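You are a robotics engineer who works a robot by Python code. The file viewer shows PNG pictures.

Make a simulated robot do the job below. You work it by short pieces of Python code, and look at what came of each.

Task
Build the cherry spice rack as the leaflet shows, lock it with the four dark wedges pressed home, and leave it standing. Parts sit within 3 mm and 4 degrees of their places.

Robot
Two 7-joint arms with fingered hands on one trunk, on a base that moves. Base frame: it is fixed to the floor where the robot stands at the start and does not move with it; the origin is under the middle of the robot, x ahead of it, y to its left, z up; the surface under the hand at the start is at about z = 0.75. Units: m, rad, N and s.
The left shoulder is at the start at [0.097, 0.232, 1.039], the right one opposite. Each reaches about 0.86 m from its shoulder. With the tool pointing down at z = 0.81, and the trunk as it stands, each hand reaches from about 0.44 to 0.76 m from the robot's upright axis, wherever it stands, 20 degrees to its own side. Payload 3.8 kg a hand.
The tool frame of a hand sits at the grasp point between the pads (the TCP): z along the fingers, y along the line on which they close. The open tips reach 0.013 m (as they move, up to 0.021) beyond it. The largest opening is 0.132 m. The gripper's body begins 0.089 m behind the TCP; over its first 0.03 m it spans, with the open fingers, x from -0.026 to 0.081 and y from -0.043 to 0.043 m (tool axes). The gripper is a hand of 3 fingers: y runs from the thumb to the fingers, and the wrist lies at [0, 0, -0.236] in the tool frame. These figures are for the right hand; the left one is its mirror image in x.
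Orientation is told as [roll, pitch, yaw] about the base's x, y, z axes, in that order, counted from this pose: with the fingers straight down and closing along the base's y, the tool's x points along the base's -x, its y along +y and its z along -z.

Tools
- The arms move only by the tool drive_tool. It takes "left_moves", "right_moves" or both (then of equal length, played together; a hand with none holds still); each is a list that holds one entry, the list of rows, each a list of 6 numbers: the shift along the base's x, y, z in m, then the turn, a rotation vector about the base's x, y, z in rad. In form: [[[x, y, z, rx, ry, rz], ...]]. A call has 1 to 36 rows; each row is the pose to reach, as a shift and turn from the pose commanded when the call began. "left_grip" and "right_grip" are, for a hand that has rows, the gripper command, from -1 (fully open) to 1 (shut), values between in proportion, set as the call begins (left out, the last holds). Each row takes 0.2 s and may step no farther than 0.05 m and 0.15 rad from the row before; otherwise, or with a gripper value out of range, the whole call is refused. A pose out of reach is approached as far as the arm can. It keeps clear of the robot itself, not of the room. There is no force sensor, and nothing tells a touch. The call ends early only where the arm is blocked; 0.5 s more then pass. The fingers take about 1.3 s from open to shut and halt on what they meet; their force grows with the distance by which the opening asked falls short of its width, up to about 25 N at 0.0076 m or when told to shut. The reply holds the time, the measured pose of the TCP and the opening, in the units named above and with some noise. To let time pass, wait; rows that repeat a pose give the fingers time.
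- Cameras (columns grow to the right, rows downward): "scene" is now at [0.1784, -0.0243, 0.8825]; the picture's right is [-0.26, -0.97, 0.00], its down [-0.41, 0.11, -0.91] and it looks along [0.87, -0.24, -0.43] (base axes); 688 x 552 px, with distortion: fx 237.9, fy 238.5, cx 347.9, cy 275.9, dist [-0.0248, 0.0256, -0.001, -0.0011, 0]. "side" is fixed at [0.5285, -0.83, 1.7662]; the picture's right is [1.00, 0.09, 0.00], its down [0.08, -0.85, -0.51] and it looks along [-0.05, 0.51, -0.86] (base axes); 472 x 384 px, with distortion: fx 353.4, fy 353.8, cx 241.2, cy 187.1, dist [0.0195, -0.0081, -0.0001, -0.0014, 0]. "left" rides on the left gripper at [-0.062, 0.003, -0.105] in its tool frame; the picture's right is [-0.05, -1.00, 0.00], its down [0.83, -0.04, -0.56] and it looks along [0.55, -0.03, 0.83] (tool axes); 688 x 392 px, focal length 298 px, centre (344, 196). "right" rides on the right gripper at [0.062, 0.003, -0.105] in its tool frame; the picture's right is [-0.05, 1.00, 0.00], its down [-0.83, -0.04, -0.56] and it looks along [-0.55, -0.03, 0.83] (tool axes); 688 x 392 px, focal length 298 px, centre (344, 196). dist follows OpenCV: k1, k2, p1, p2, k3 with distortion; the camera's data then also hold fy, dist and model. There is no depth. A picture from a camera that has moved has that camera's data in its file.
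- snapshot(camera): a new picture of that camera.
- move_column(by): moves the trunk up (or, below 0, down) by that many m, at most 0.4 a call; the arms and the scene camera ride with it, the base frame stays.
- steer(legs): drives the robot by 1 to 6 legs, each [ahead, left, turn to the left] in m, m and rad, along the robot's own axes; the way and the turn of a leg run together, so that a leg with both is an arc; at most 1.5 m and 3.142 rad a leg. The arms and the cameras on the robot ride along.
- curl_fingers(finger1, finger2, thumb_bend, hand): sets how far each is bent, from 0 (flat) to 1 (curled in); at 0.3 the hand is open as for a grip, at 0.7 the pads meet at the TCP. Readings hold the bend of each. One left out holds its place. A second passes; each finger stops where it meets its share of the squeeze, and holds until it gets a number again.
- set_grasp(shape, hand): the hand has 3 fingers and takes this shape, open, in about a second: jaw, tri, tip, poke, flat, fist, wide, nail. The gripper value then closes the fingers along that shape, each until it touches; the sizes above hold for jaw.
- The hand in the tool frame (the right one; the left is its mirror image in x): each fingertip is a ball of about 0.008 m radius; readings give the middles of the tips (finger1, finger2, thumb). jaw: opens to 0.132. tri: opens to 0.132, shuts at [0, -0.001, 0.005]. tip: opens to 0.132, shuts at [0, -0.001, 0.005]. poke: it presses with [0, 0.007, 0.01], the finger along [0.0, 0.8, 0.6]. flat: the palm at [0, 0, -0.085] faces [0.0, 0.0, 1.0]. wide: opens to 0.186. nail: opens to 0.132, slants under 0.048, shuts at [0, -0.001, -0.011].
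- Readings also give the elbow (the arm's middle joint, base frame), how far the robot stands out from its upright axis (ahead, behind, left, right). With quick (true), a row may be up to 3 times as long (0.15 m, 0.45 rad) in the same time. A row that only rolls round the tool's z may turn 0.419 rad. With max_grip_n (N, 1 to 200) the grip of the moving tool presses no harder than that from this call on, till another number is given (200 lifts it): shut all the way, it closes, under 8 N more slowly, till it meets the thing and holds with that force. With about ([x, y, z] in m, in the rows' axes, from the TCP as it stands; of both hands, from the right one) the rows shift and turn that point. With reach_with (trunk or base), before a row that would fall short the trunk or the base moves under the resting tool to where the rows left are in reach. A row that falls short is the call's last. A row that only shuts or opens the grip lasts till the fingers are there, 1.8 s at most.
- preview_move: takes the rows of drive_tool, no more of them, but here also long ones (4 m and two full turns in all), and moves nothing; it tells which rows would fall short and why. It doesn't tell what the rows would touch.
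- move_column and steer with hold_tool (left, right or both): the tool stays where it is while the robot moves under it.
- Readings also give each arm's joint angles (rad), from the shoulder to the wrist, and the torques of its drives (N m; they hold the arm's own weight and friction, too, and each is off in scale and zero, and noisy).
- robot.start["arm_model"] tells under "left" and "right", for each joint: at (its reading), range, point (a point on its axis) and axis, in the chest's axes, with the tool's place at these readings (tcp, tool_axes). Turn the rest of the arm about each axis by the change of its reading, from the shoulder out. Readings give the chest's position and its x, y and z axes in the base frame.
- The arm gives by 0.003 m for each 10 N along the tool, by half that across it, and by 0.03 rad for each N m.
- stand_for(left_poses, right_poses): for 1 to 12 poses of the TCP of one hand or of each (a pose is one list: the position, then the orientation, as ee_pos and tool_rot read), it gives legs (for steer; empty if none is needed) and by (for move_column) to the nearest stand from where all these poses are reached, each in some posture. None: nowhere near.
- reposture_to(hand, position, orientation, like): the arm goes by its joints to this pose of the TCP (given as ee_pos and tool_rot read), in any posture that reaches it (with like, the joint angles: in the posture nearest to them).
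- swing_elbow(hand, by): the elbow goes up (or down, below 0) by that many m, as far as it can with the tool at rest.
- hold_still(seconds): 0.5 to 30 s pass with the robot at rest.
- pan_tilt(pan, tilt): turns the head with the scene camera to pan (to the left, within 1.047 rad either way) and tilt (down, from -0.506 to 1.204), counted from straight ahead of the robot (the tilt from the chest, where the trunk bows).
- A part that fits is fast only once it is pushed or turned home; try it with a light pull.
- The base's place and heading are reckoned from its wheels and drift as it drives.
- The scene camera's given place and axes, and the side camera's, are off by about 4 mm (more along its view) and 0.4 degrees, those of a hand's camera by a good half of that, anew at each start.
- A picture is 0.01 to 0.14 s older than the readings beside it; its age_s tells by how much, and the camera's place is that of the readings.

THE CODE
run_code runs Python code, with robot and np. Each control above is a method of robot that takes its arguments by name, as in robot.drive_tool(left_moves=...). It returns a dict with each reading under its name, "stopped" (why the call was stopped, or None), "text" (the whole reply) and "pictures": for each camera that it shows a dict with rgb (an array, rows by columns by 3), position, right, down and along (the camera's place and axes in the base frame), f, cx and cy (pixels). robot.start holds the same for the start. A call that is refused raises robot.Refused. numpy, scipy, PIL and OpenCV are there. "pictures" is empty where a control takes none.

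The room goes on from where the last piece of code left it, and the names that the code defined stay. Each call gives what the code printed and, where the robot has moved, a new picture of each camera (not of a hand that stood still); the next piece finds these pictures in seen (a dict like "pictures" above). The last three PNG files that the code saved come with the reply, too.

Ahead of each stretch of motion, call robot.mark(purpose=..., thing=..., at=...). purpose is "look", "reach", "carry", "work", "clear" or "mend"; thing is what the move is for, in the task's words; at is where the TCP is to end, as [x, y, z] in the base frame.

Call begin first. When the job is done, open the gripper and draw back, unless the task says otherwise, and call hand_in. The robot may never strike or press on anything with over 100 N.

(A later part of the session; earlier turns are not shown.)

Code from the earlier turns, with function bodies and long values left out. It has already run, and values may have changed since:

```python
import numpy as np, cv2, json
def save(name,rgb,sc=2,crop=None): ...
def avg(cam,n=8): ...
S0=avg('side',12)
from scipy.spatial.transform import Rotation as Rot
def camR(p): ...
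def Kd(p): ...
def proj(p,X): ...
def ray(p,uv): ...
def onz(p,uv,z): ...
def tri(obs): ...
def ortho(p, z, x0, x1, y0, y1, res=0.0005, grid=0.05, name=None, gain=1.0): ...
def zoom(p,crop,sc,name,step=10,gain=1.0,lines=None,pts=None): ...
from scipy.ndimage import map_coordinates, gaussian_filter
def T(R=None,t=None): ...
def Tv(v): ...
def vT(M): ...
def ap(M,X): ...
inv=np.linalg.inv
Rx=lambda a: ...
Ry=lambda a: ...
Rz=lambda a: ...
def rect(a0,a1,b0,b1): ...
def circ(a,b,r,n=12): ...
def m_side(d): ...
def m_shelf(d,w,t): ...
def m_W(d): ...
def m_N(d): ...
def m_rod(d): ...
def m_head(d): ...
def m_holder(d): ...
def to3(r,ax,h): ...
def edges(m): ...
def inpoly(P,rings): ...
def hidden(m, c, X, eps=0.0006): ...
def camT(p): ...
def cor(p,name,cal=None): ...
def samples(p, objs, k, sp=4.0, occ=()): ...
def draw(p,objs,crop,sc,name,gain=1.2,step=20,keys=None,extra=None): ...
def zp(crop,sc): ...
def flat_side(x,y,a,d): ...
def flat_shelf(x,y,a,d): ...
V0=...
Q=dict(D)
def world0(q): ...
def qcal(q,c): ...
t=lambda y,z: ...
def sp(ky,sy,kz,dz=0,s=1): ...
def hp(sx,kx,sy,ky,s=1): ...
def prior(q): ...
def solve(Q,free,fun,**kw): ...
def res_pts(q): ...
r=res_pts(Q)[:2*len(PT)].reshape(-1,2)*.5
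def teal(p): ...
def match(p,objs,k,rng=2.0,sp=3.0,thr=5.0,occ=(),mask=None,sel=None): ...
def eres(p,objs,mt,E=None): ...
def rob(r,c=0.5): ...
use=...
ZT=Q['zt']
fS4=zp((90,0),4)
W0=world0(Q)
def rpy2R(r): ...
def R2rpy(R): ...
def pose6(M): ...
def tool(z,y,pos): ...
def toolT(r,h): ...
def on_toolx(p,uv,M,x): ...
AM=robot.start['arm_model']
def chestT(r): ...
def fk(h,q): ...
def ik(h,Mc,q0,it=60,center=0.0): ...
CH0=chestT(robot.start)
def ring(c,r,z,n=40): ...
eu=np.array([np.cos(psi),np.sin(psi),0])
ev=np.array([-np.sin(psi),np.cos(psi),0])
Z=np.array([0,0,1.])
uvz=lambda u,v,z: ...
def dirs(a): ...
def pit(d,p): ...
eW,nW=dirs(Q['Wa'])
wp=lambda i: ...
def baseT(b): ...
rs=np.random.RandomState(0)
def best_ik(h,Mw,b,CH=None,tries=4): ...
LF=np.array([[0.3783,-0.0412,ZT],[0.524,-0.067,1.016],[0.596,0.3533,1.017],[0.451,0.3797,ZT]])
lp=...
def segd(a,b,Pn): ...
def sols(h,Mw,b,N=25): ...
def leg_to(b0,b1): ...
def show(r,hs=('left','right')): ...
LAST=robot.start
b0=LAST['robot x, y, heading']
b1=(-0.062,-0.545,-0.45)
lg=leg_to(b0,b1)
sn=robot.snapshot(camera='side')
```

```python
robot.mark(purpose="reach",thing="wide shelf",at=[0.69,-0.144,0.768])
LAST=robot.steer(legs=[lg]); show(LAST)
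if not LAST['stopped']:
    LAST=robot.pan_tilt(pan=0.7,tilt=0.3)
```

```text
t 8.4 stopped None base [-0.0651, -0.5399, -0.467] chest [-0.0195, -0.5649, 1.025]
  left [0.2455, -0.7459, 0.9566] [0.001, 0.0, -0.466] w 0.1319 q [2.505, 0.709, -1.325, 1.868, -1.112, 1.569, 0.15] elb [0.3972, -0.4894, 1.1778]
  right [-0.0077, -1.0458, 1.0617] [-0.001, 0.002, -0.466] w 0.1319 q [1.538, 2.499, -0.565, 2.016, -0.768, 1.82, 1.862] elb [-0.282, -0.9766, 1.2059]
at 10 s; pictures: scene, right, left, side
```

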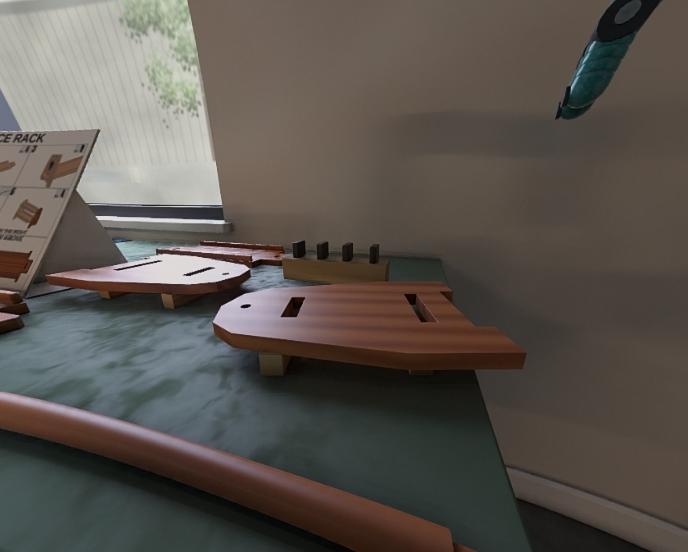

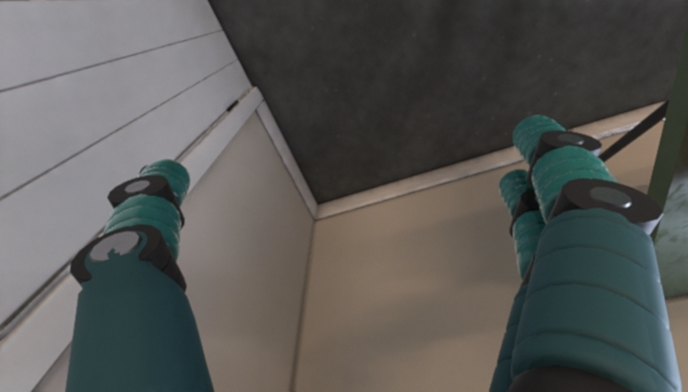

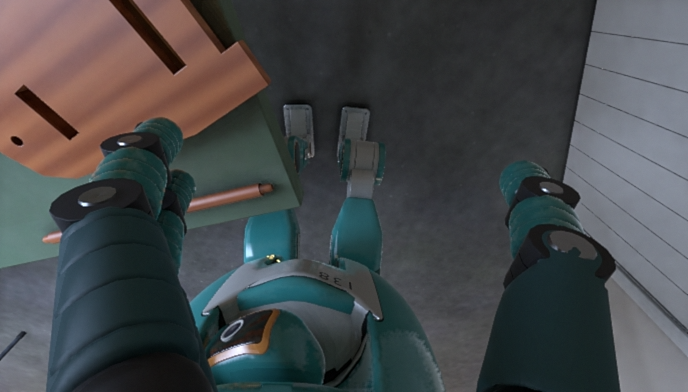

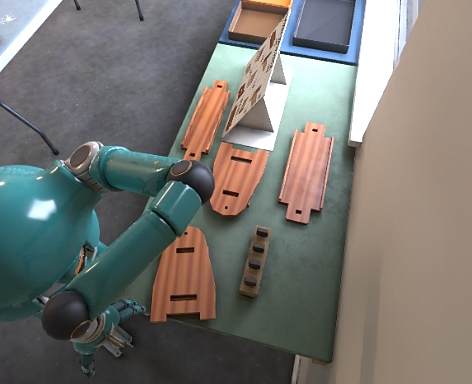

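```python
def xf(p,M):
    C=M@camT(p); q=dict(p); q['position']=C[:3,3];q['right']=C[:3,0];q['down']=C[:3,1];q['along']=C[:3,2]; return q
def odo(q,k):
    if k==0: return np.eye(4)
    return T(Rz(q['o%da'%k]),[q['o%dx'%k],q['o%dy'%k],0])
def vcam(q,v): return xf(cor(v['p'],v['c'],qcal(q,v['c'])),odo(q,v['s'])) if v['c']!='side' else cor(v['p'],'side',qcal(q,'side'))
def prep(p):
    p['_sm']=gaussian_filter(p['rgb'].astype(np.float32),(0.5,0.5,0)); p['_teal']=teal(p); return p
VIEWS=[dict(p=prep(p),c=c,s=0,use=use[v],name=v) for v,(p,c) in V0.items()]
C3=prep(avg('scene',8)); L3=prep(avg('left',8))
Q.update(o1x=0.,o1y=0.,o1a=0.)
nv=[dict(p=C3,c='scene',s=1,use=['S1','S2','rod','H','w0','w1','w2','w3','W'],name='C3'),dict(p=L3,c='left',s=1,use=['S2','rod'],name='L3')]
draw(vcam(Q,nv[0]),world0(Q),(0,180,688,552),2.3,'a.png',gain=1.5)
draw(vcam(Q,nv[1]),world0(Q),(0,0,400,280),3,'b.png',gain=1.5);
```

```text
at 10 s; pictures: a.png, b.png
```

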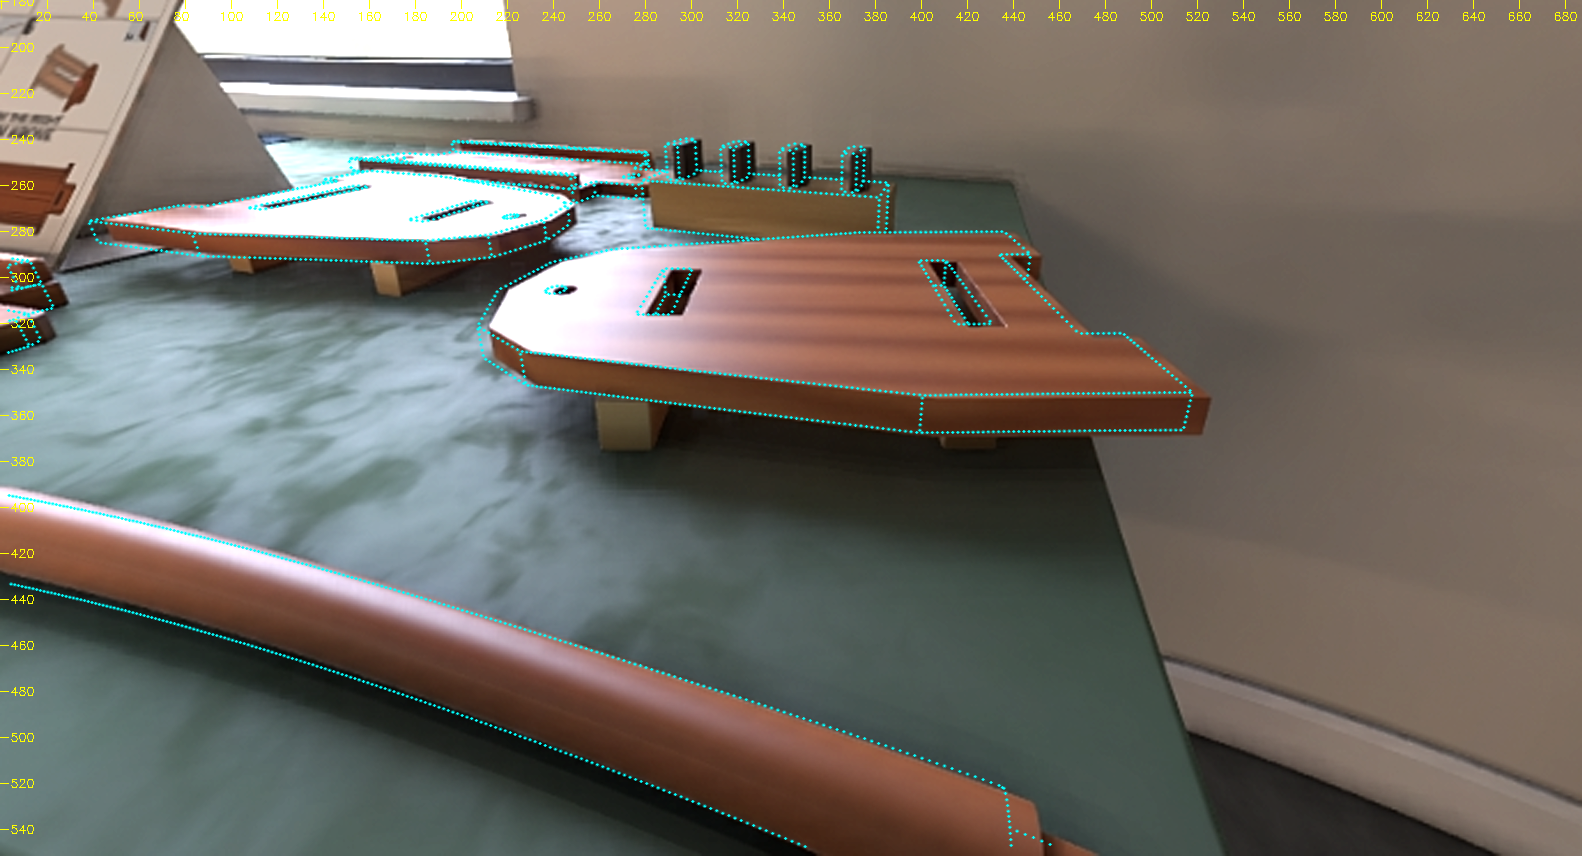

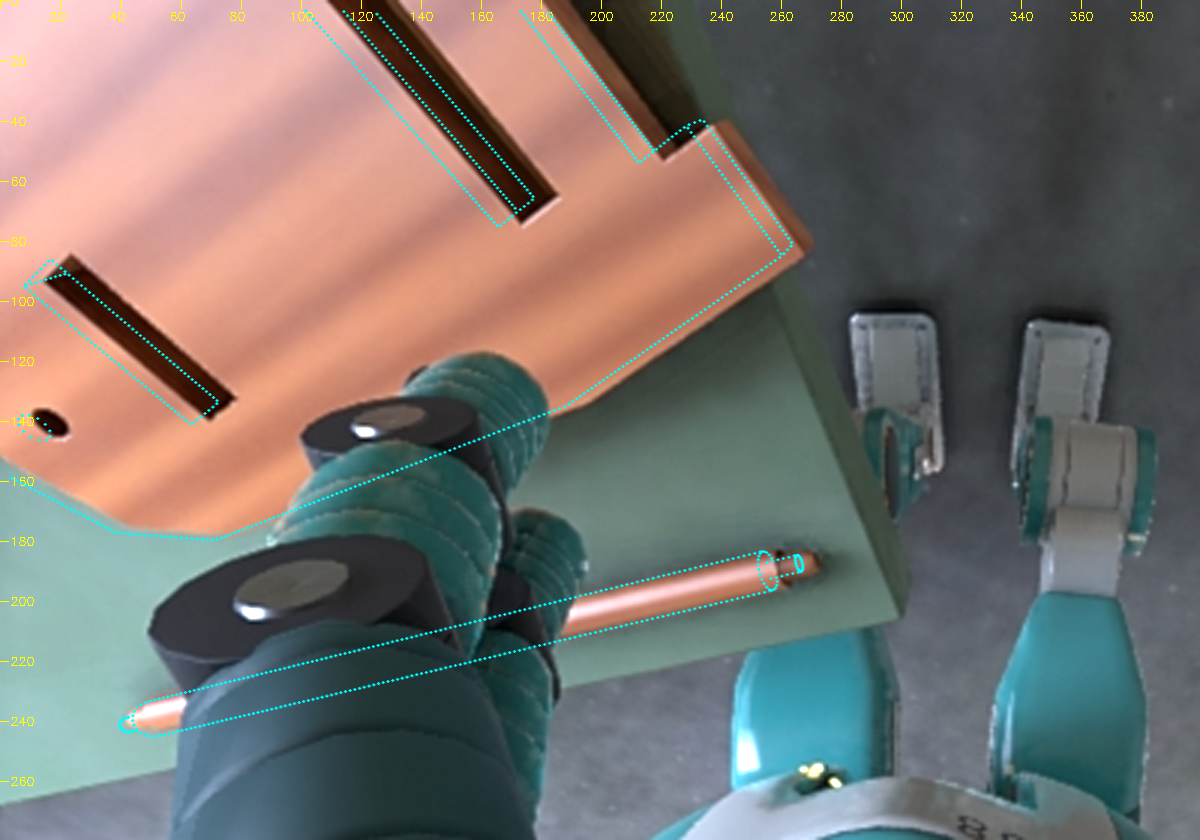

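```python
Q['lipd']=0.002; Q['rtr']=0.004; Q['rtl']=0.014
def m_shelf(d,w,t):
    L=d['L'];E=L+d['tl'];c=d['ch'];Ll=L-d['lipd']
    q=[(L,w),(L,t),(E-c,t),(E,t-c)]
    o=q+[(a,-b) for a,b in q[::-1]]; o=o+[(-a,-b) for a,b in o]
    return [([np.array(o,float),rect(L+d['h0'],L+d['h1'],-d['hw'],d['hw']),rect(-L-d['h1'],-L-d['h0'],-d['hw'],d['hw'])],2,-d['ht'],d['ht'],False),
            ([rect(-Ll,Ll,w-d['lipw'],w)],2,d['ht'],d['ht']+d['liph'],False),([rect(-Ll,Ll,-w,-w+d['lipw'])],2,d['ht'],d['ht']+d['liph'],False)]
def bundle(Q,views,free,rngs,world=None,nfev=6,extra=None,sp=3.0,verbose=True):
    world=world or world0
    for rng in rngs:
        MT=[]
        for v in views:
            o=(v.get('world') or world)(Q); pc=vcam(Q,v)
            for k in v['use']:
                mt=match(pc,o,k,rng,sp=sp,mask=v.get('mask'),sel=v.get('sel',{}).get(k))
                if mt: MT.append((v,mt))
        def f(q):
            ws={};cams={};out=[];E={}
            for v,mt in MT:
                w=v.get('world') or world
                if id(w) not in ws: ws[id(w)]=w(q)
                if id(v) not in cams: cams[id(v)]=vcam(q,v)
                o=ws[id(w)]; kk=(id(w),mt['k'])
                if kk not in E: E[kk]=edges(o[mt['k']][0])
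                out.append(rob(eres(cams[id(v)],o,mt,E[kk]),rng/4)*mt['w']*v.get('wt',1)/0.6)
            return np.r_[np.concatenate(out),prior(q),extra(q) if extra else []]
        s=solve(Q,free,f,max_nfev=nfev)
    if verbose:
        for v,mt in MT:
            rr=eres(vcam(Q,v),(v.get('world') or world)(Q),mt); print(v['name'],mt['k'],len(rr),'%.2f'%np.median(np.abs(rr)),end=' | ')
        print()
    return s
Q['o1y']=0.006
bundle(Q,nv,['o1x','o1y','o1a'],(6,4,2.5))
print(Q['o1x'],Q['o1y'],Q['o1a'])
VIEWS+=nv
bundle(Q,VIEWS,list(Q),(2,1.3))
print({k:round(float(v)*1000,1) for k,v in Q.items()})
draw(vcam(Q,nv[0]),world0(Q),(0,180,688,552),2.3,'a.png',gain=1.5)
draw(vcam(Q,nv[1]),world0(Q),(0,0,400,280),3,'b.png',gain=1.5)
zoom(C3,(275,230,395,290),12,'c.png',gain=2.5);
```

```text
C3 S1 285 0.36 | C3 S2 427 0.29 | C3 rod 291 0.18 | C3 H 89 0.57 | C3 w0 23 1.04 | C3 w1 23 0.91 | C3 w2 22 1.08 | C3 w3 24 0.82 | C3 W 245 0.46 | L3 S2 324 0.33 | L3 rod 134 1.14 | 
-0.0036395366194301886 0.0037481990306569156 0.008328465844031597
R0 S1 228 0.19 | R0 S2 372 0.20 | R0 N 239 0.34 | R0 W 302 0.34 | R0 H 117 0.19 | R0 w0 28 0.35 | R0 w1 30 0.44 | R0 w2 26 0.29 | R0 w3 29 0.19 | Lf0 S1 209 0.14 | Lf0 N 993 0.30 | S0 S1 148 0.15 | S0 S2 209 0.21 | S0 N 232 0.38 | S0 W 232 0.17 | S0 rod 122 0.50 | S0 H 84 0.17 | C0 S1 299 0.20 | C0 N 1390 0.28 | C0 H 73 0.29 | C0 w0 27 0.14 | C0 w1 28 0.17 | C0 w2 29 0.14 | C0 w3 29 0.24 | C1 N 1303 0.21 | C2 S1 284 0.17 | C2 S2 207 0.17 | C2 N 972 0.32 | C2 rod 140 0.18 | C2 H 54 0.32 | C2 w0 21 0.22 | C2 w1 21 0.23 | C2 w2 24 0.19 | C2 w3 23 0.33 | C3 S1 282 0.15 | C3 S2 425 0.20 | C3 rod 266 0.10 | C3 H 84 0.30 | C3 w0 23 0.31 | C3 w1 22 0.37 | C3 w2 21 0.40 | C3 w3 23 0.13 | C3 W 245 0.38 | L3 S2 314 0.12 | L3 rod 107 0.28 | 
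{'st': 14.8, 'sw': 85.3, 'sk': 89.9, 'sw2': 56.0, 'sk2': 235.3, 'sw3': 36.1, 'sk3': 262.2, 'sh': 272.3, 'nw': 45.0, 'nh': 17.9, 'z1': 57.4, 'z2': 192.6, 'z3': 245.1, 'sl1': 36.2, 'sl2': 26.0, 'slh': 7.6, 'hr': 4.9, 'L': 150.1, 'tl': 55.0, 'ht': 7.5, 'Ww': 69.7, 'Nw': 49.5, 'Wt': 35.8, 'Nt': 25.8, 'ch': 5.1, 'lipw': 6.5, 'liph': 13.6, 'h0': 15.4, 'h1': 28.1, 'hw': 9.5, 'rr': 8.0, 'rtr': 3.3, 'rtl': 14.0, 'ww': 15.8, 'wt': 5.6, 'wh': 29.9, 'hl': 100.0, 'hwid': 25.0, 'hh': 42.0, 'zt': 750.7, 'bat': 22.2, 'S2x': 356.0, 'S2y': -667.1, 'S2a': 1708.1, 'S1x': 471.8, 'S1y': -84.8, 'S1a': -1732.9, 'Nx': 317.4, 'Ny': 49.8, 'Na': 1412.8, 'Wx': 689.8, 'Wy': -141.2, 'Wa': 1402.1, 'Rx': 187.9, 'Ry': -450.2, 'Ra': 1427.1, 'Hx': 538.0, 'Hy': -482.8, 'Ha': 1412.4, 'Hp': 49.9, 'scene0': -1.6, 'scene1': 3.4, 'scene2': -6.6, 'scene3': 0.1, 'scene4': 6.8, 'scene5': 1.2, 'side0': -3.1, 'side1': 1.3, 'side2': -1.5, 'side3': -1.8, 'side4': 2.0, 'side5': 2.4, 'left0': -2.5, 'left1': 1.6, 'left2': -1.8, 'left3': -1.4, 'left4': 3.2, 'left5': -2.6, 'right0': 0.2, 'right1': 1.0, 'right2': 2.2, 'right3': -0.2, 'right4': 2.6, 'right5': -2.4, 'o1x': -1.9, 'o1y': 2.2, 'o1a': 7.8, 'lipd': 2.0}
at 10 s; pictures: a.png, b.png, c.png
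```

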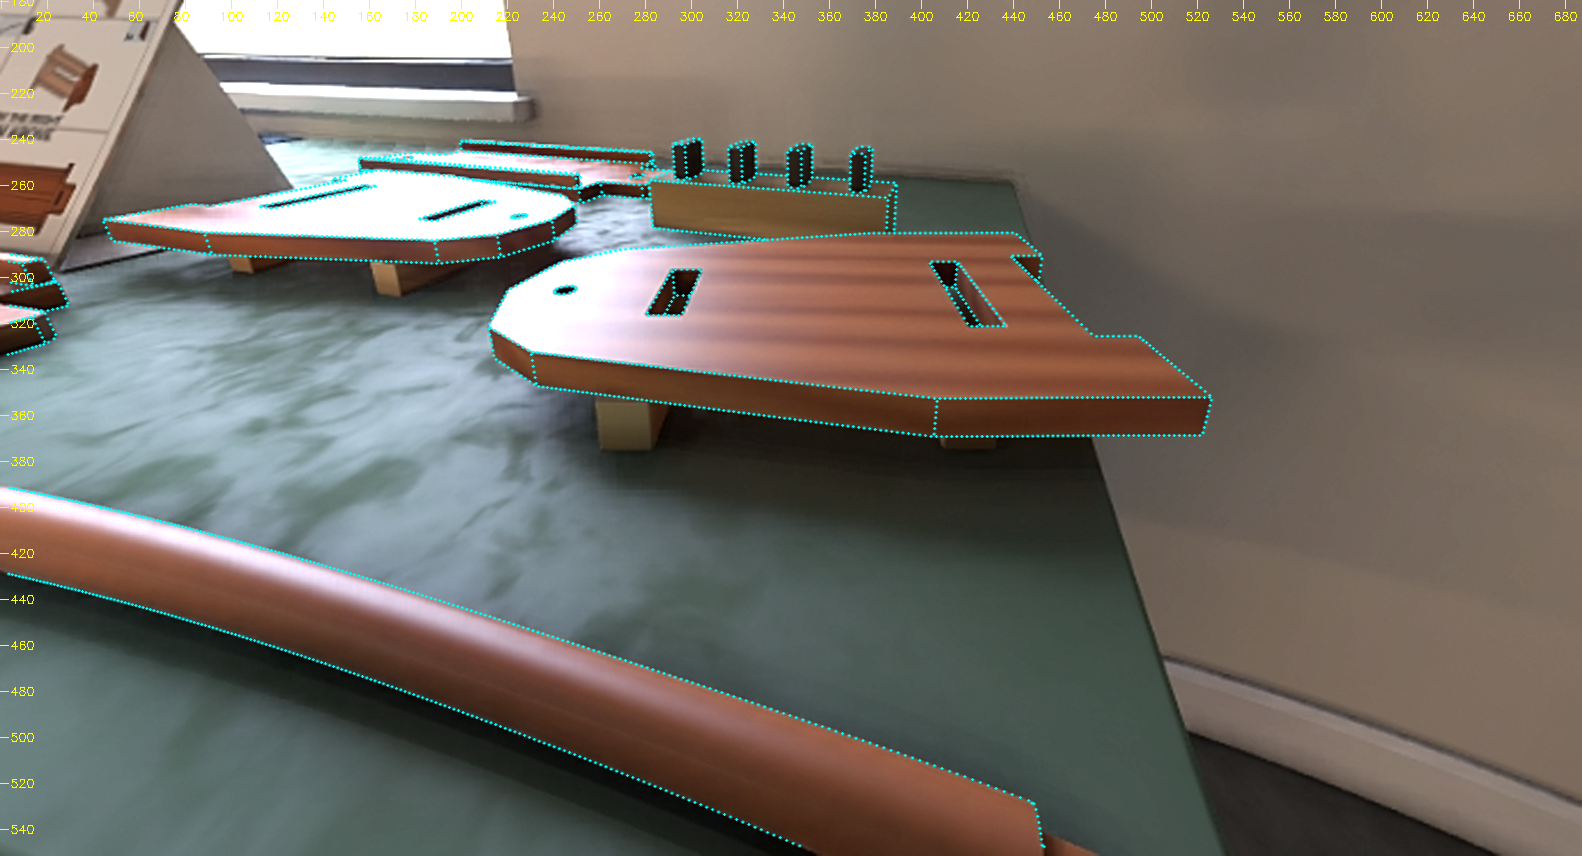

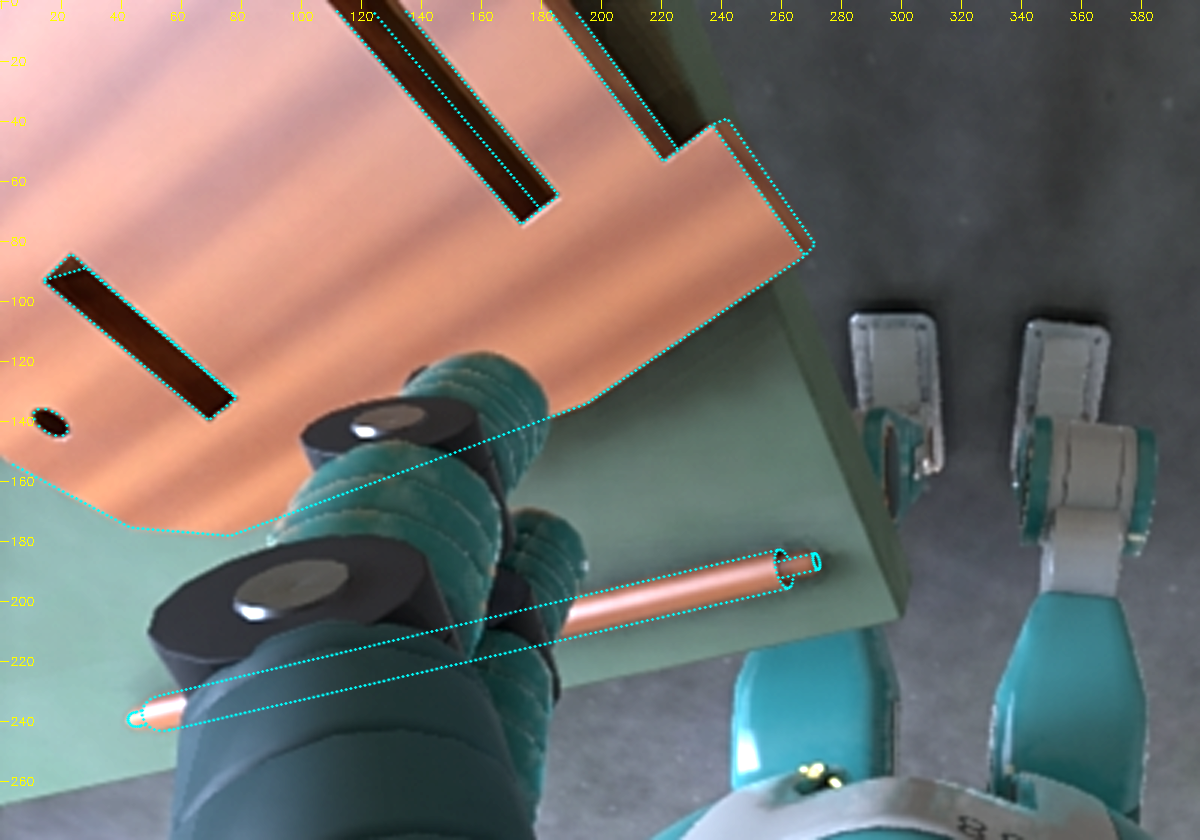

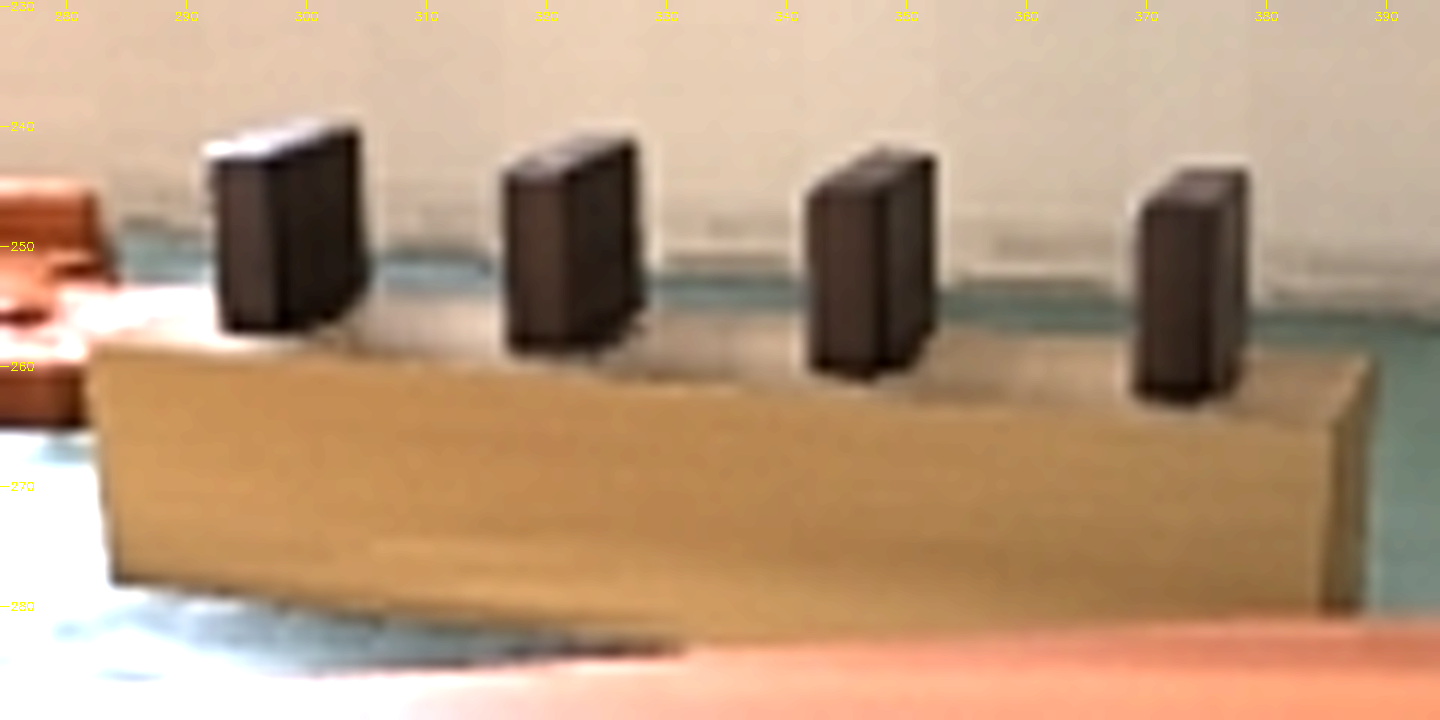

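```python
from scipy.spatial.transform import Slerp
STAND=1
def w2r(M,q=None): return inv(odo(q or Q,STAND))@M      # world -> the robot's reckoned frame
def r2w(M,q=None): return odo(q or Q,STAND)@M
CMD={h:toolT(LAST,h) for h in('left','right')}
def sync(hs=('left','right')):
    for h in hs: CMD[h]=toolT(LAST,h)
def dense(way,rad=0.03,N=600):
    # poses along a polyline with rounded corners; the measure mixes shift and turn
    P=np.array([M[:3,3] for M in way]); Rr=Rot.from_matrix([M[:3,:3] for M in way])
    L=np.array([max(np.linalg.norm(P[i+1]-P[i]),(Rr[i+1]*Rr[i].inv()).magnitude()/3.0,1e-6) for i in range(len(P)-1)])
    S=np.r_[0,np.cumsum(L)]; s=np.linspace(0,S[-1],N)
    p=np.stack([np.interp(s,S,P[:,k]) for k in range(3)],1); qq=Slerp(S,Rr)(np.clip(s,0,S[-1])).as_quat()
    for i in range(1,N):
        if qq[i]@qq[i-1]<0: qq[i]*=-1
    X=np.c_[p,qq]; Y=X.copy(); w=int(rad/S[-1]*N)
    if len(way)>2 and w>0:
        cs=np.vstack([np.zeros(7),np.cumsum(X,0)])
        for i in range(N):
            k=min(w,i,N-1-i); Y[i]=(cs[i+k+1]-cs[i-k])/(2*k+1)
    return Y[:,:3],Rot.from_quat(Y[:,3:]),S[-1]
def ease(n,ramp=3):
    v=np.array([min(1,(i+0.8)/(ramp+0.3),(n-i-0.3)/(ramp+0.3)) for i in range(n)]); return np.cumsum(v)/v.sum()
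def plan(ways,v=0.042,rad=0.03,n=None,ramp=3):
    DD={h:dense([CMD[h]]+list(w),rad) for h,w in ways.items()}
    def mk(n):
        out={};ok=True
        for h,(p,R,L) in DD.items():
            u=ease(n,ramp)*(len(p)-1); pp=np.stack([np.interp(u,np.arange(len(p)),p[:,k]) for k in range(3)],1); RR=Slerp(np.arange(len(p)),R)(np.clip(u,0,len(p)-1))
            Ms=[CMD[h]]+[T(RR[i].as_matrix(),pp[i]) for i in range(n)]
            for a_,b_ in zip(Ms[:-1],Ms[1:]):
                if np.linalg.norm(a_[:3,3]-b_[:3,3])>v or Rot.from_matrix(b_[:3,:3]@a_[:3,:3].T).magnitude()>min(0.145,v*3.3): ok=False
            out[h]=Ms[1:]
        return out,ok
    if n: return mk(n)[0]
    for n in range(1,200):
        out,ok=mk(n)
        if ok: return out
def rows(h,Ms): return [[list(map(float,np.r_[M[:3,3]-CMD[h][:3,3],Rot.from_matrix(M[:3,:3]@CMD[h][:3,:3].T).as_rotvec()])) for M in Ms]]
def prev(pl):
    r=robot.preview_move(**{h+'_moves':rows(h,Ms[:36]) for h,Ms in pl.items()}); print(len(list(pl.values())[0]),'rows:',r['text'])
def run(pl,grip={},quiet=False,**kw):
    global LAST
    n=len(list(pl.values())[0])
    for i in range(0,n,36):
        a={h+'_moves':rows(h,Ms[i:i+36]) for h,Ms in pl.items()}
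        if i==0: a.update({h+'_grip':float(g) for h,g in grip.items()})
        LAST=robot.drive_tool(**a,**kw)
        for h,Ms in pl.items(): CMD[h]=Ms[i:i+36][-1].copy()
        if LAST['stopped'] or 'short' in LAST['text']:
            print('!!',LAST['stopped'],[l for l in LAST['text'].split('\n') if 'short' in l]); break
    if not quiet:
        show(LAST,list(pl))
        for h in pl: print('  off',h,dev(h))
    return LAST
def dev(h):
    M=toolT(LAST,h); return np.round(np.r_[(M[:3,3]-CMD[h][:3,3])*1000,Rot.from_matrix(M[:3,:3]@CMD[h][:3,:3].T).as_rotvec()*1000],1)
def sh(M,d): M=M.copy(); M[:3,3]+=d; return M
W0=world0(Q); eW,nW=dirs(Q['Wa'])
gW=w2r(tool(-Z,-nW,W0['W'][1][:3,3]*[1,1,0]+Z*(Q['zt']+0.022)))
pre=sh(gW,0.075*Z)
mid=T(Rz(-0.45)@gW[:3,:3],[0.61,-0.30,0.92])
pl=plan({'left':[mid,pre]},rad=0.1); prev(pl)
pl2={'left':pl['left']+[gW]}; prev(pl2)
```

```text
21 rows: every row is in reach
left fingertips at the last pose, as now bent (base frame): [[0.619, -0.125, 0.842], [0.615, -0.148, 0.842], [0.764, -0.163, 0.843]]
22 rows: every row is in reach
left fingertips at the last pose, as now bent (base frame): [[0.619, -0.125, 0.767], [0.615, -0.148, 0.767], [0.764, -0.163, 0.768]]
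at 10 s; pictures: scene, side
```

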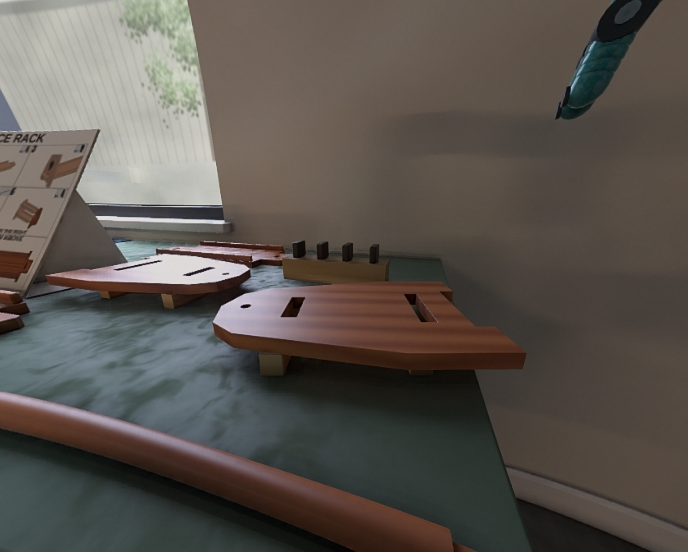

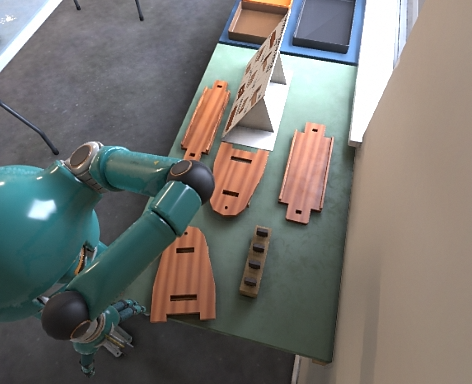

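```python
cC3=vcam(Q,nv[0]); cS0=cor(S0,'side',qcal(Q,'side'))
f3=zp((0,180),2.3)
X,er=tri([(cC3,f3(515,98)),(cS0,fS4(1035,566))]); print(X,er,X@eu,X@ev)
X=onz(cS0,[fS4(968,1448),fS4(1052,640)],ZT); print(X@eu,X@ev)
```

```text
[ 0.8163 -0.0697  0.8344] [array([-0.2, -0.1]), array([0.1, 0.2])] 0.8167631875769452 0.06369662152990516
[0.8596 0.8536] [-0.5971  0.0575]
at 10 s; pictures: none, as the robot has not moved
```

```python
robot.mark(purpose="reach",thing="wide shelf",at=list(map(float,gW[:3,3])))
LAST=robot.set_grasp(shape='wide',hand='left'); print(LAST['left_fingertips'],LAST['left_grip_width'],LAST['left_bend'])
run(pl,grip={'left':-0.76}); print(LAST['left_fingertips'],LAST['left_bend'])
```

```text
[[-0.0119, 0.1017, -0.0118], [0.0124, 0.1026, -0.0125], [-0.0004, -0.1011, -0.0143]] 0.1854 [0.03, 0.03, 0.0]
t 15.6 stopped None base [-0.0651, -0.5401, -0.467] chest [-0.0195, -0.5654, 1.0249]
  left [0.6894, -0.1498, 0.8472] [-0.003, 0.0, 1.391] w 0.1651 q [1.934, 1.593, -1.63, 0.623, -1.199, 1.543, -0.262] elb [0.3958, -0.202, 1.0802]
  off left [-1.1 -1.  -0.5 -0.5 -3.  -3.3]
[[-0.0116, 0.089, -0.0055], [0.0122, 0.089, -0.0054], [-0.0002, -0.0904, -0.0058]] [0.16, 0.16, 0.01]
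at 16 s; pictures: scene, left, side
```

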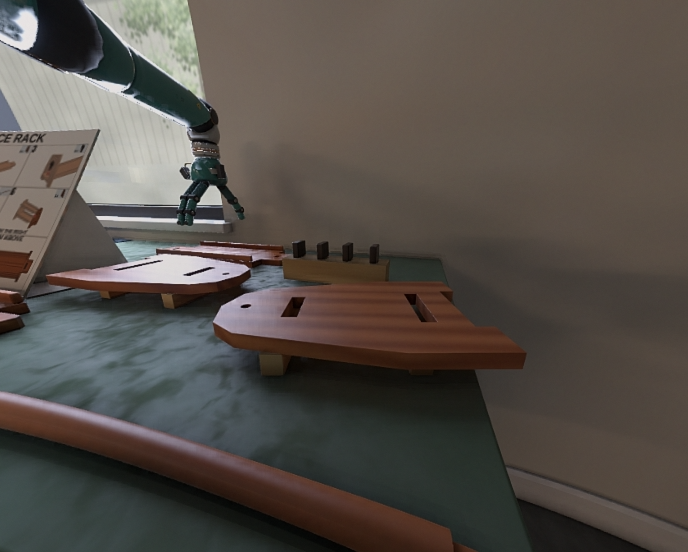

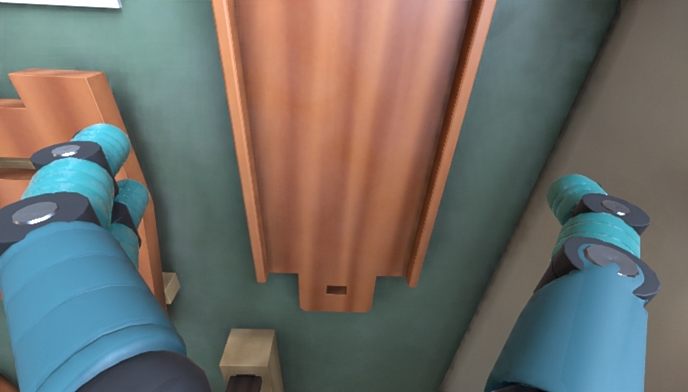

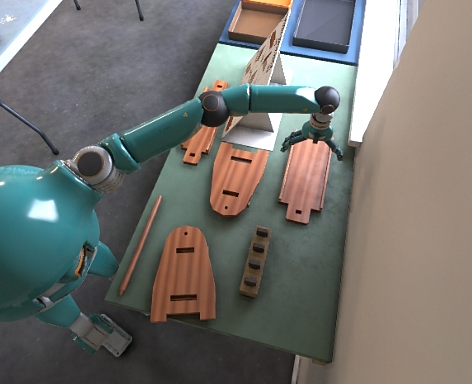

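```python
L4=prep(avg('left',6))
v4=dict(p=L4,c='left',s=1,use=['W','S1','H'],name='L4')
draw(vcam(Q,v4),world0(Q),(0,0,688,392),2.2,'a.png')
q=dict(Q); bundle(q,[v4|{'use':['W']}],['Wx','Wy','Wa'],(6,4,2)); print([round((q[k]-Q[k])*1000,1) for k in['Wx','Wy','Wa']])
Q.update({k:q[k] for k in['Wx','Wy','Wa']})
VIEWS.append(v4)
bundle(Q,VIEWS,list(Q),(3,2,1.3),verbose=True)
print({k:round(float(v)*1000,1) for k,v in Q.items()})
draw(vcam(Q,v4),world0(Q),(0,0,688,392),2.2,'b.png');
```

```text
L4 W 914 0.50 | 
[np.float64(-2.1), np.float64(-4.2), np.float64(1.2)]
R0 S1 229 0.22 | R0 S2 372 0.19 | R0 N 229 0.54 | R0 W 304 0.41 | R0 H 115 0.32 | R0 w0 30 0.43 | R0 w1 32 0.54 | R0 w2 28 0.39 | R0 w3 30 0.16 | Lf0 S1 209 0.14 | Lf0 N 997 0.46 | S0 S1 150 0.19 | S0 S2 211 0.21 | S0 N 232 0.41 | S0 W 233 0.22 | S0 rod 115 0.43 | S0 H 84 0.21 | C0 S1 296 0.22 | C0 N 1408 0.32 | C0 H 76 0.39 | C0 w0 27 0.15 | C0 w1 29 0.13 | C0 w2 29 0.15 | C0 w3 29 0.25 | C1 N 1334 0.17 | C2 S1 284 0.16 | C2 S2 209 0.21 | C2 N 993 0.26 | C2 rod 138 0.14 | C2 H 55 0.44 | C2 w0 21 0.28 | C2 w1 21 0.33 | C2 w2 24 0.16 | C2 w3 23 0.36 | C3 S1 285 0.15 | C3 S2 425 0.19 | C3 rod 269 0.09 | C3 H 83 0.33 | C3 w0 23 0.56 | C3 w1 22 0.40 | C3 w2 22 0.47 | C3 w3 23 0.14 | C3 W 241 0.54 | L3 S2 314 0.19 | L3 rod 115 0.68 | L4 W 855 0.45 | L4 S1 158 0.27 | L4 H 76 0.21 | 
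{'st': 14.6, 'sw': 84.8, 'sk': 90.3, 'sw2': 56.0, 'sk2': 234.0, 'sw3': 35.9, 'sk3': 261.1, 'sh': 271.3, 'nw': 44.8, 'nh': 17.9, 'z1': 57.3, 'z2': 191.7, 'z3': 244.1, 'sl1': 36.2, 'sl2': 25.8, 'slh': 7.6, 'hr': 4.8, 'L': 149.6, 'tl': 54.9, 'ht': 7.6, 'Ww': 69.1, 'Nw': 48.5, 'Wt': 36.0, 'Nt': 25.1, 'ch': 4.7, 'lipw': 5.6, 'liph': 15.1, 'h0': 15.5, 'h1': 28.1, 'hw': 9.3, 'rr': 8.0, 'rtr': 3.3, 'rtl': 12.6, 'ww': 15.9, 'wt': 5.5, 'wh': 29.7, 'hl': 99.4, 'hwid': 24.7, 'hh': 43.1, 'zt': 749.4, 'bat': 23.6, 'S2x': 353.1, 'S2y': -665.5, 'S2a': 1705.0, 'S1x': 469.5, 'S1y': -85.4, 'S1a': -1733.0, 'Nx': 316.6, 'Ny': 48.9, 'Na': 1410.3, 'Wx': 686.8, 'Wy': -142.8, 'Wa': 1402.1, 'Rx': 186.9, 'Ry': -449.3, 'Ra': 1425.5, 'Hx': 535.1, 'Hy': -482.4, 'Ha': 1407.5, 'Hp': 49.7, 'scene0': -1.0, 'scene1': 3.7, 'scene2': -7.0, 'scene3': -0.7, 'scene4': 8.6, 'scene5': 2.1, 'side0': -3.8, 'side1': 0.3, 'side2': 3.0, 'side3': -3.0, 'side4': 0.7, 'side5': 5.7, 'left0': -1.2, 'left1': 4.4, 'left2': 1.7, 'left3': 6.9, 'left4': 0.3, 'left5': -1.0, 'right0': 1.3, 'right1': -1.4, 'right2': 2.9, 'right3': -0.3, 'right4': 0.5, 'right5': -0.9, 'o1x': -3.3, 'o1y': 4.4, 'o1a': 8.4, 'lipd': 2.5}
at 16 s; pictures: a.png, b.png
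```

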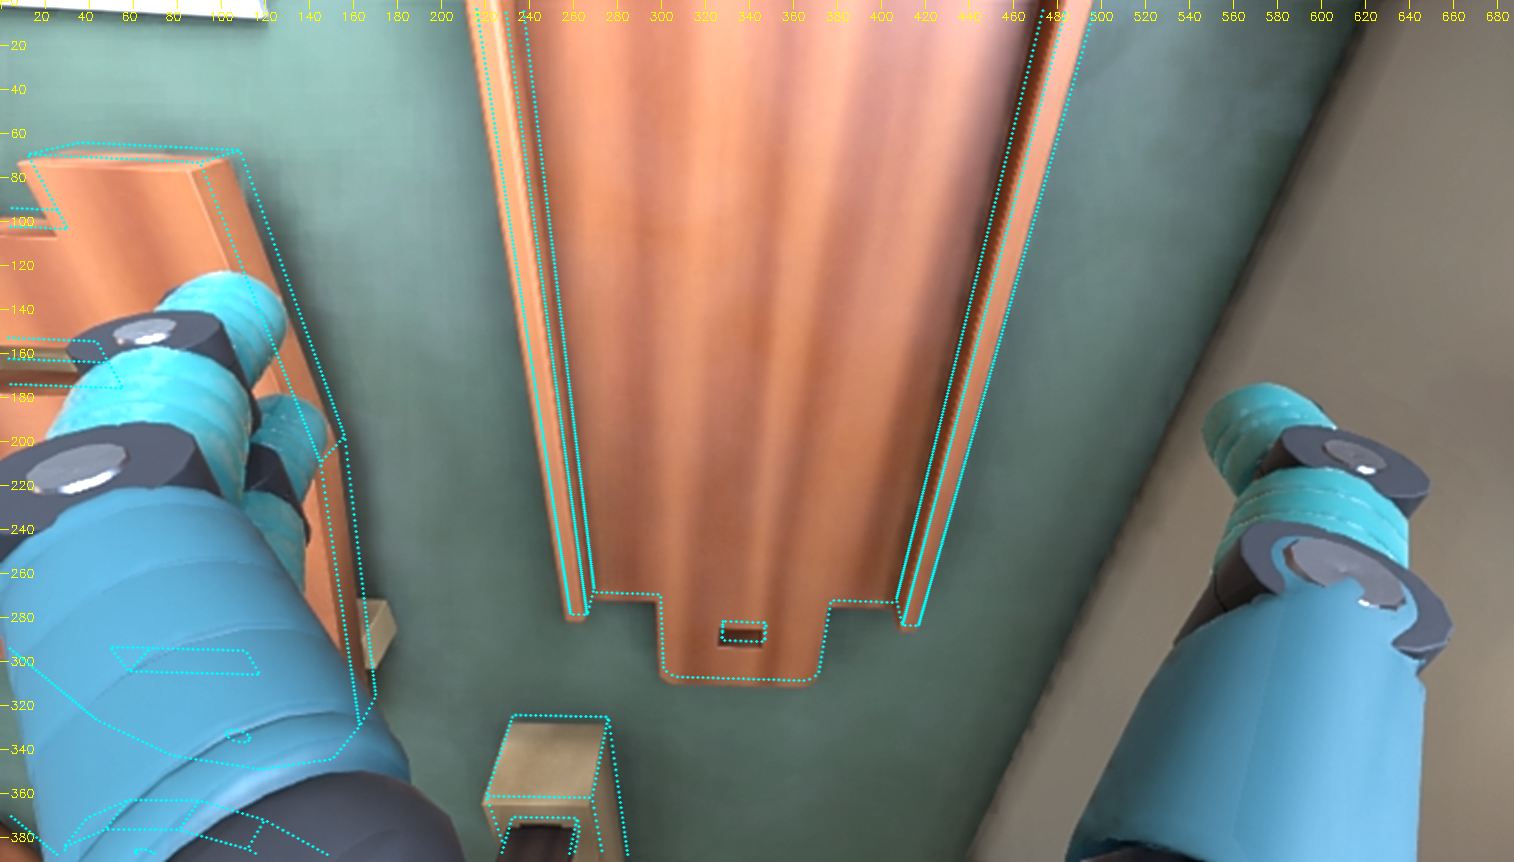

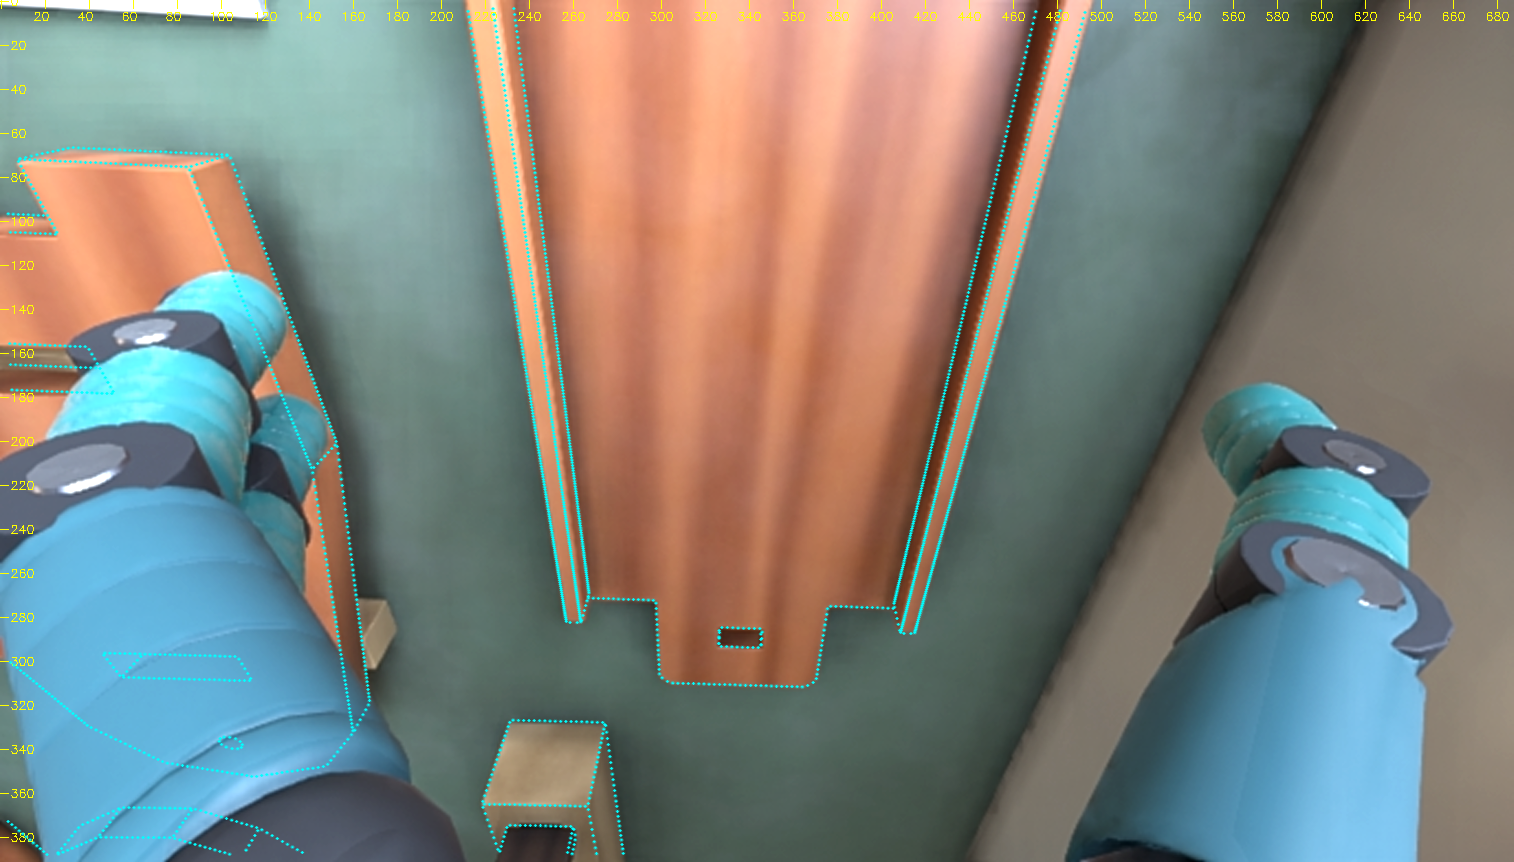

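```python
NOM=dict(st=.015,sw=.085,sk=.09,sw2=.056,sk2=.235,sw3=.036,sk3=.262,sh=.272,nw=.045,nh=.018,z1=.0575,z2=.1925,z3=.245,L=.15,tl=.055,ht=.0075,ch=.005,rr=.008,rtr=.004,rtl=.014,hl=.1,hwid=.025,Hp=.05,lipd=.002,hh=.042,bat=.022,hr=.0048)
Q.update(NOM); Q.update(Ww=.07,Nw=.05,lipw=.0065,liph=.014,zt=.7505)
def addv(v,Q=Q):
    if v['c']!='side':
        for i in range(6): Q.setdefault('%s_%d'%(v['name'],i),0.)
    return v
def verr(q,v): return np.array([q.get('%s_%d'%(v['name'],i),0.) for i in range(6)])
def vcam(q,v):
    if v['c']=='side': return cor(v['p'],'side',qcal(q,'side'))
    return xf(cor(v['p'],v['c'],qcal(q,v['c'])+verr(q,v)),odo(q,v['s']))
def vkeys(v): return ['%s_%d'%(v['name'],i) for i in range(6)] if v['c']!='side' else []
def vprior(views):
    return lambda q:np.concatenate([verr(q,v)/(np.r_[[.001]*3,[.002]*3] if v['c']=='scene' else np.r_[[.0012]*3,[.003]*3])*3 for v in views])
_prior=prior
def prior(q): return _prior(q)*3
for v in VIEWS: addv(v)
import time; t0=time.time()
bundle(Q,VIEWS,[k for k in Q if k not in NOM],(2.5,1.5,1.2),extra=vprior(VIEWS),sp=4)
print(time.time()-t0)
print({k:round(float(v)*1000,1) for k,v in Q.items() if '_' not in k and k not in NOM})
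for v in VIEWS: print(v['name'],(verr(Q,v)*1000).round(1))
draw(vcam(Q,v4),world0(Q),(200,0,520,330),4,'b.png');
```

```text
R0 S1 172 0.19 | R0 S2 280 0.22 | R0 N 172 0.32 | R0 W 223 0.37 | R0 H 88 0.19 | R0 w0 20 0.41 | R0 w1 20 0.37 | R0 w2 18 0.32 | R0 w3 20 0.34 | Lf0 S1 157 0.12 | Lf0 N 735 0.27 | S0 S1 117 0.15 | S0 S2 157 0.23 | S0 N 172 0.39 | S0 W 179 0.18 | S0 rod 103 0.53 | S0 H 63 0.19 | C0 S1 219 0.20 | C0 N 1034 0.26 | C0 H 53 0.25 | C0 w0 19 0.10 | C0 w1 22 0.15 | C0 w2 24 0.18 | C0 w3 22 0.16 | C1 N 984 0.20 | C2 S1 209 0.17 | C2 S2 153 0.18 | C2 N 720 0.29 | C2 rod 116 0.21 | C2 H 39 0.24 | C2 w0 18 0.17 | C2 w1 18 0.21 | C2 w2 18 0.23 | C2 w3 17 0.33 | C3 S1 209 0.18 | C3 S2 316 0.17 | C3 rod 197 0.07 | C3 H 60 0.28 | C3 w0 17 0.33 | C3 w1 15 0.40 | C3 w2 16 0.40 | C3 w3 16 0.16 | C3 W 181 0.34 | L3 S2 236 0.11 | L3 rod 88 0.31 | L4 W 672 0.29 | L4 S1 172 0.29 | L4 H 61 0.17 | 
39.51412057876587
{'sl1': 36.2, 'sl2': 26.1, 'slh': 7.6, 'Ww': 69.5, 'Nw': 49.6, 'Wt': 35.9, 'Nt': 25.8, 'lipw': 6.7, 'liph': 13.5, 'h0': 15.3, 'h1': 28.0, 'hw': 9.5, 'ww': 15.8, 'wt': 5.6, 'wh': 29.7, 'zt': 750.8, 'S2x': 355.6, 'S2y': -668.1, 'S2a': 1706.1, 'S1x': 471.8, 'S1y': -86.3, 'S1a': -1733.1, 'Nx': 317.9, 'Ny': 48.3, 'Na': 1412.0, 'Wx': 689.8, 'Wy': -142.4, 'Wa': 1401.9, 'Rx': 187.9, 'Ry': -451.1, 'Ra': 1426.4, 'Hx': 537.9, 'Hy': -484.2, 'Ha': 1411.1, 'scene0': -0.8, 'scene1': 3.1, 'scene2': -5.7, 'scene3': -0.0, 'scene4': 7.0, 'scene5': 1.5, 'side0': -1.2, 'side1': 1.2, 'side2': -1.4, 'side3': -2.9, 'side4': 0.4, 'side5': 3.4, 'left0': -0.7, 'left1': 1.2, 'left2': -0.8, 'left3': 0.7, 'left4': 1.7, 'left5': -1.6, 'right0': -0.4, 'right1': 0.6, 'right2': 1.8, 'right3': -0.5, 'right4': 0.9, 'right5': -1.0, 'o1x': -2.2, 'o1y': 2.5, 'o1a': 7.2}
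R0 [-0.1  0.2  0.5 -0.3  0.5 -0.5]
Lf0 [ 0.1  0.5 -0.7 -0.7  0.5 -0.4]
S0 [0. 0. 0. 0. 0. 0.]
C0 [ 0.2 -0.  -0.1 -0.1  0.5 -0.1]
C1 [-0.6  0.3  0.2  0.1 -0.7  0.8]
C2 [ 0.2 -0.2  0.1 -0.2  0.6  0.1]
C3 [ 0.3  0.1 -0.5  0.2  0.2 -0.7]
L3 [-0.7  0.1 -0.2 -0.4 -1.4 -0.4]
L4 [ 0.4 -0.3  0.6  1.5  1.8 -0.1]
at 16 s; pictures: b.png
```

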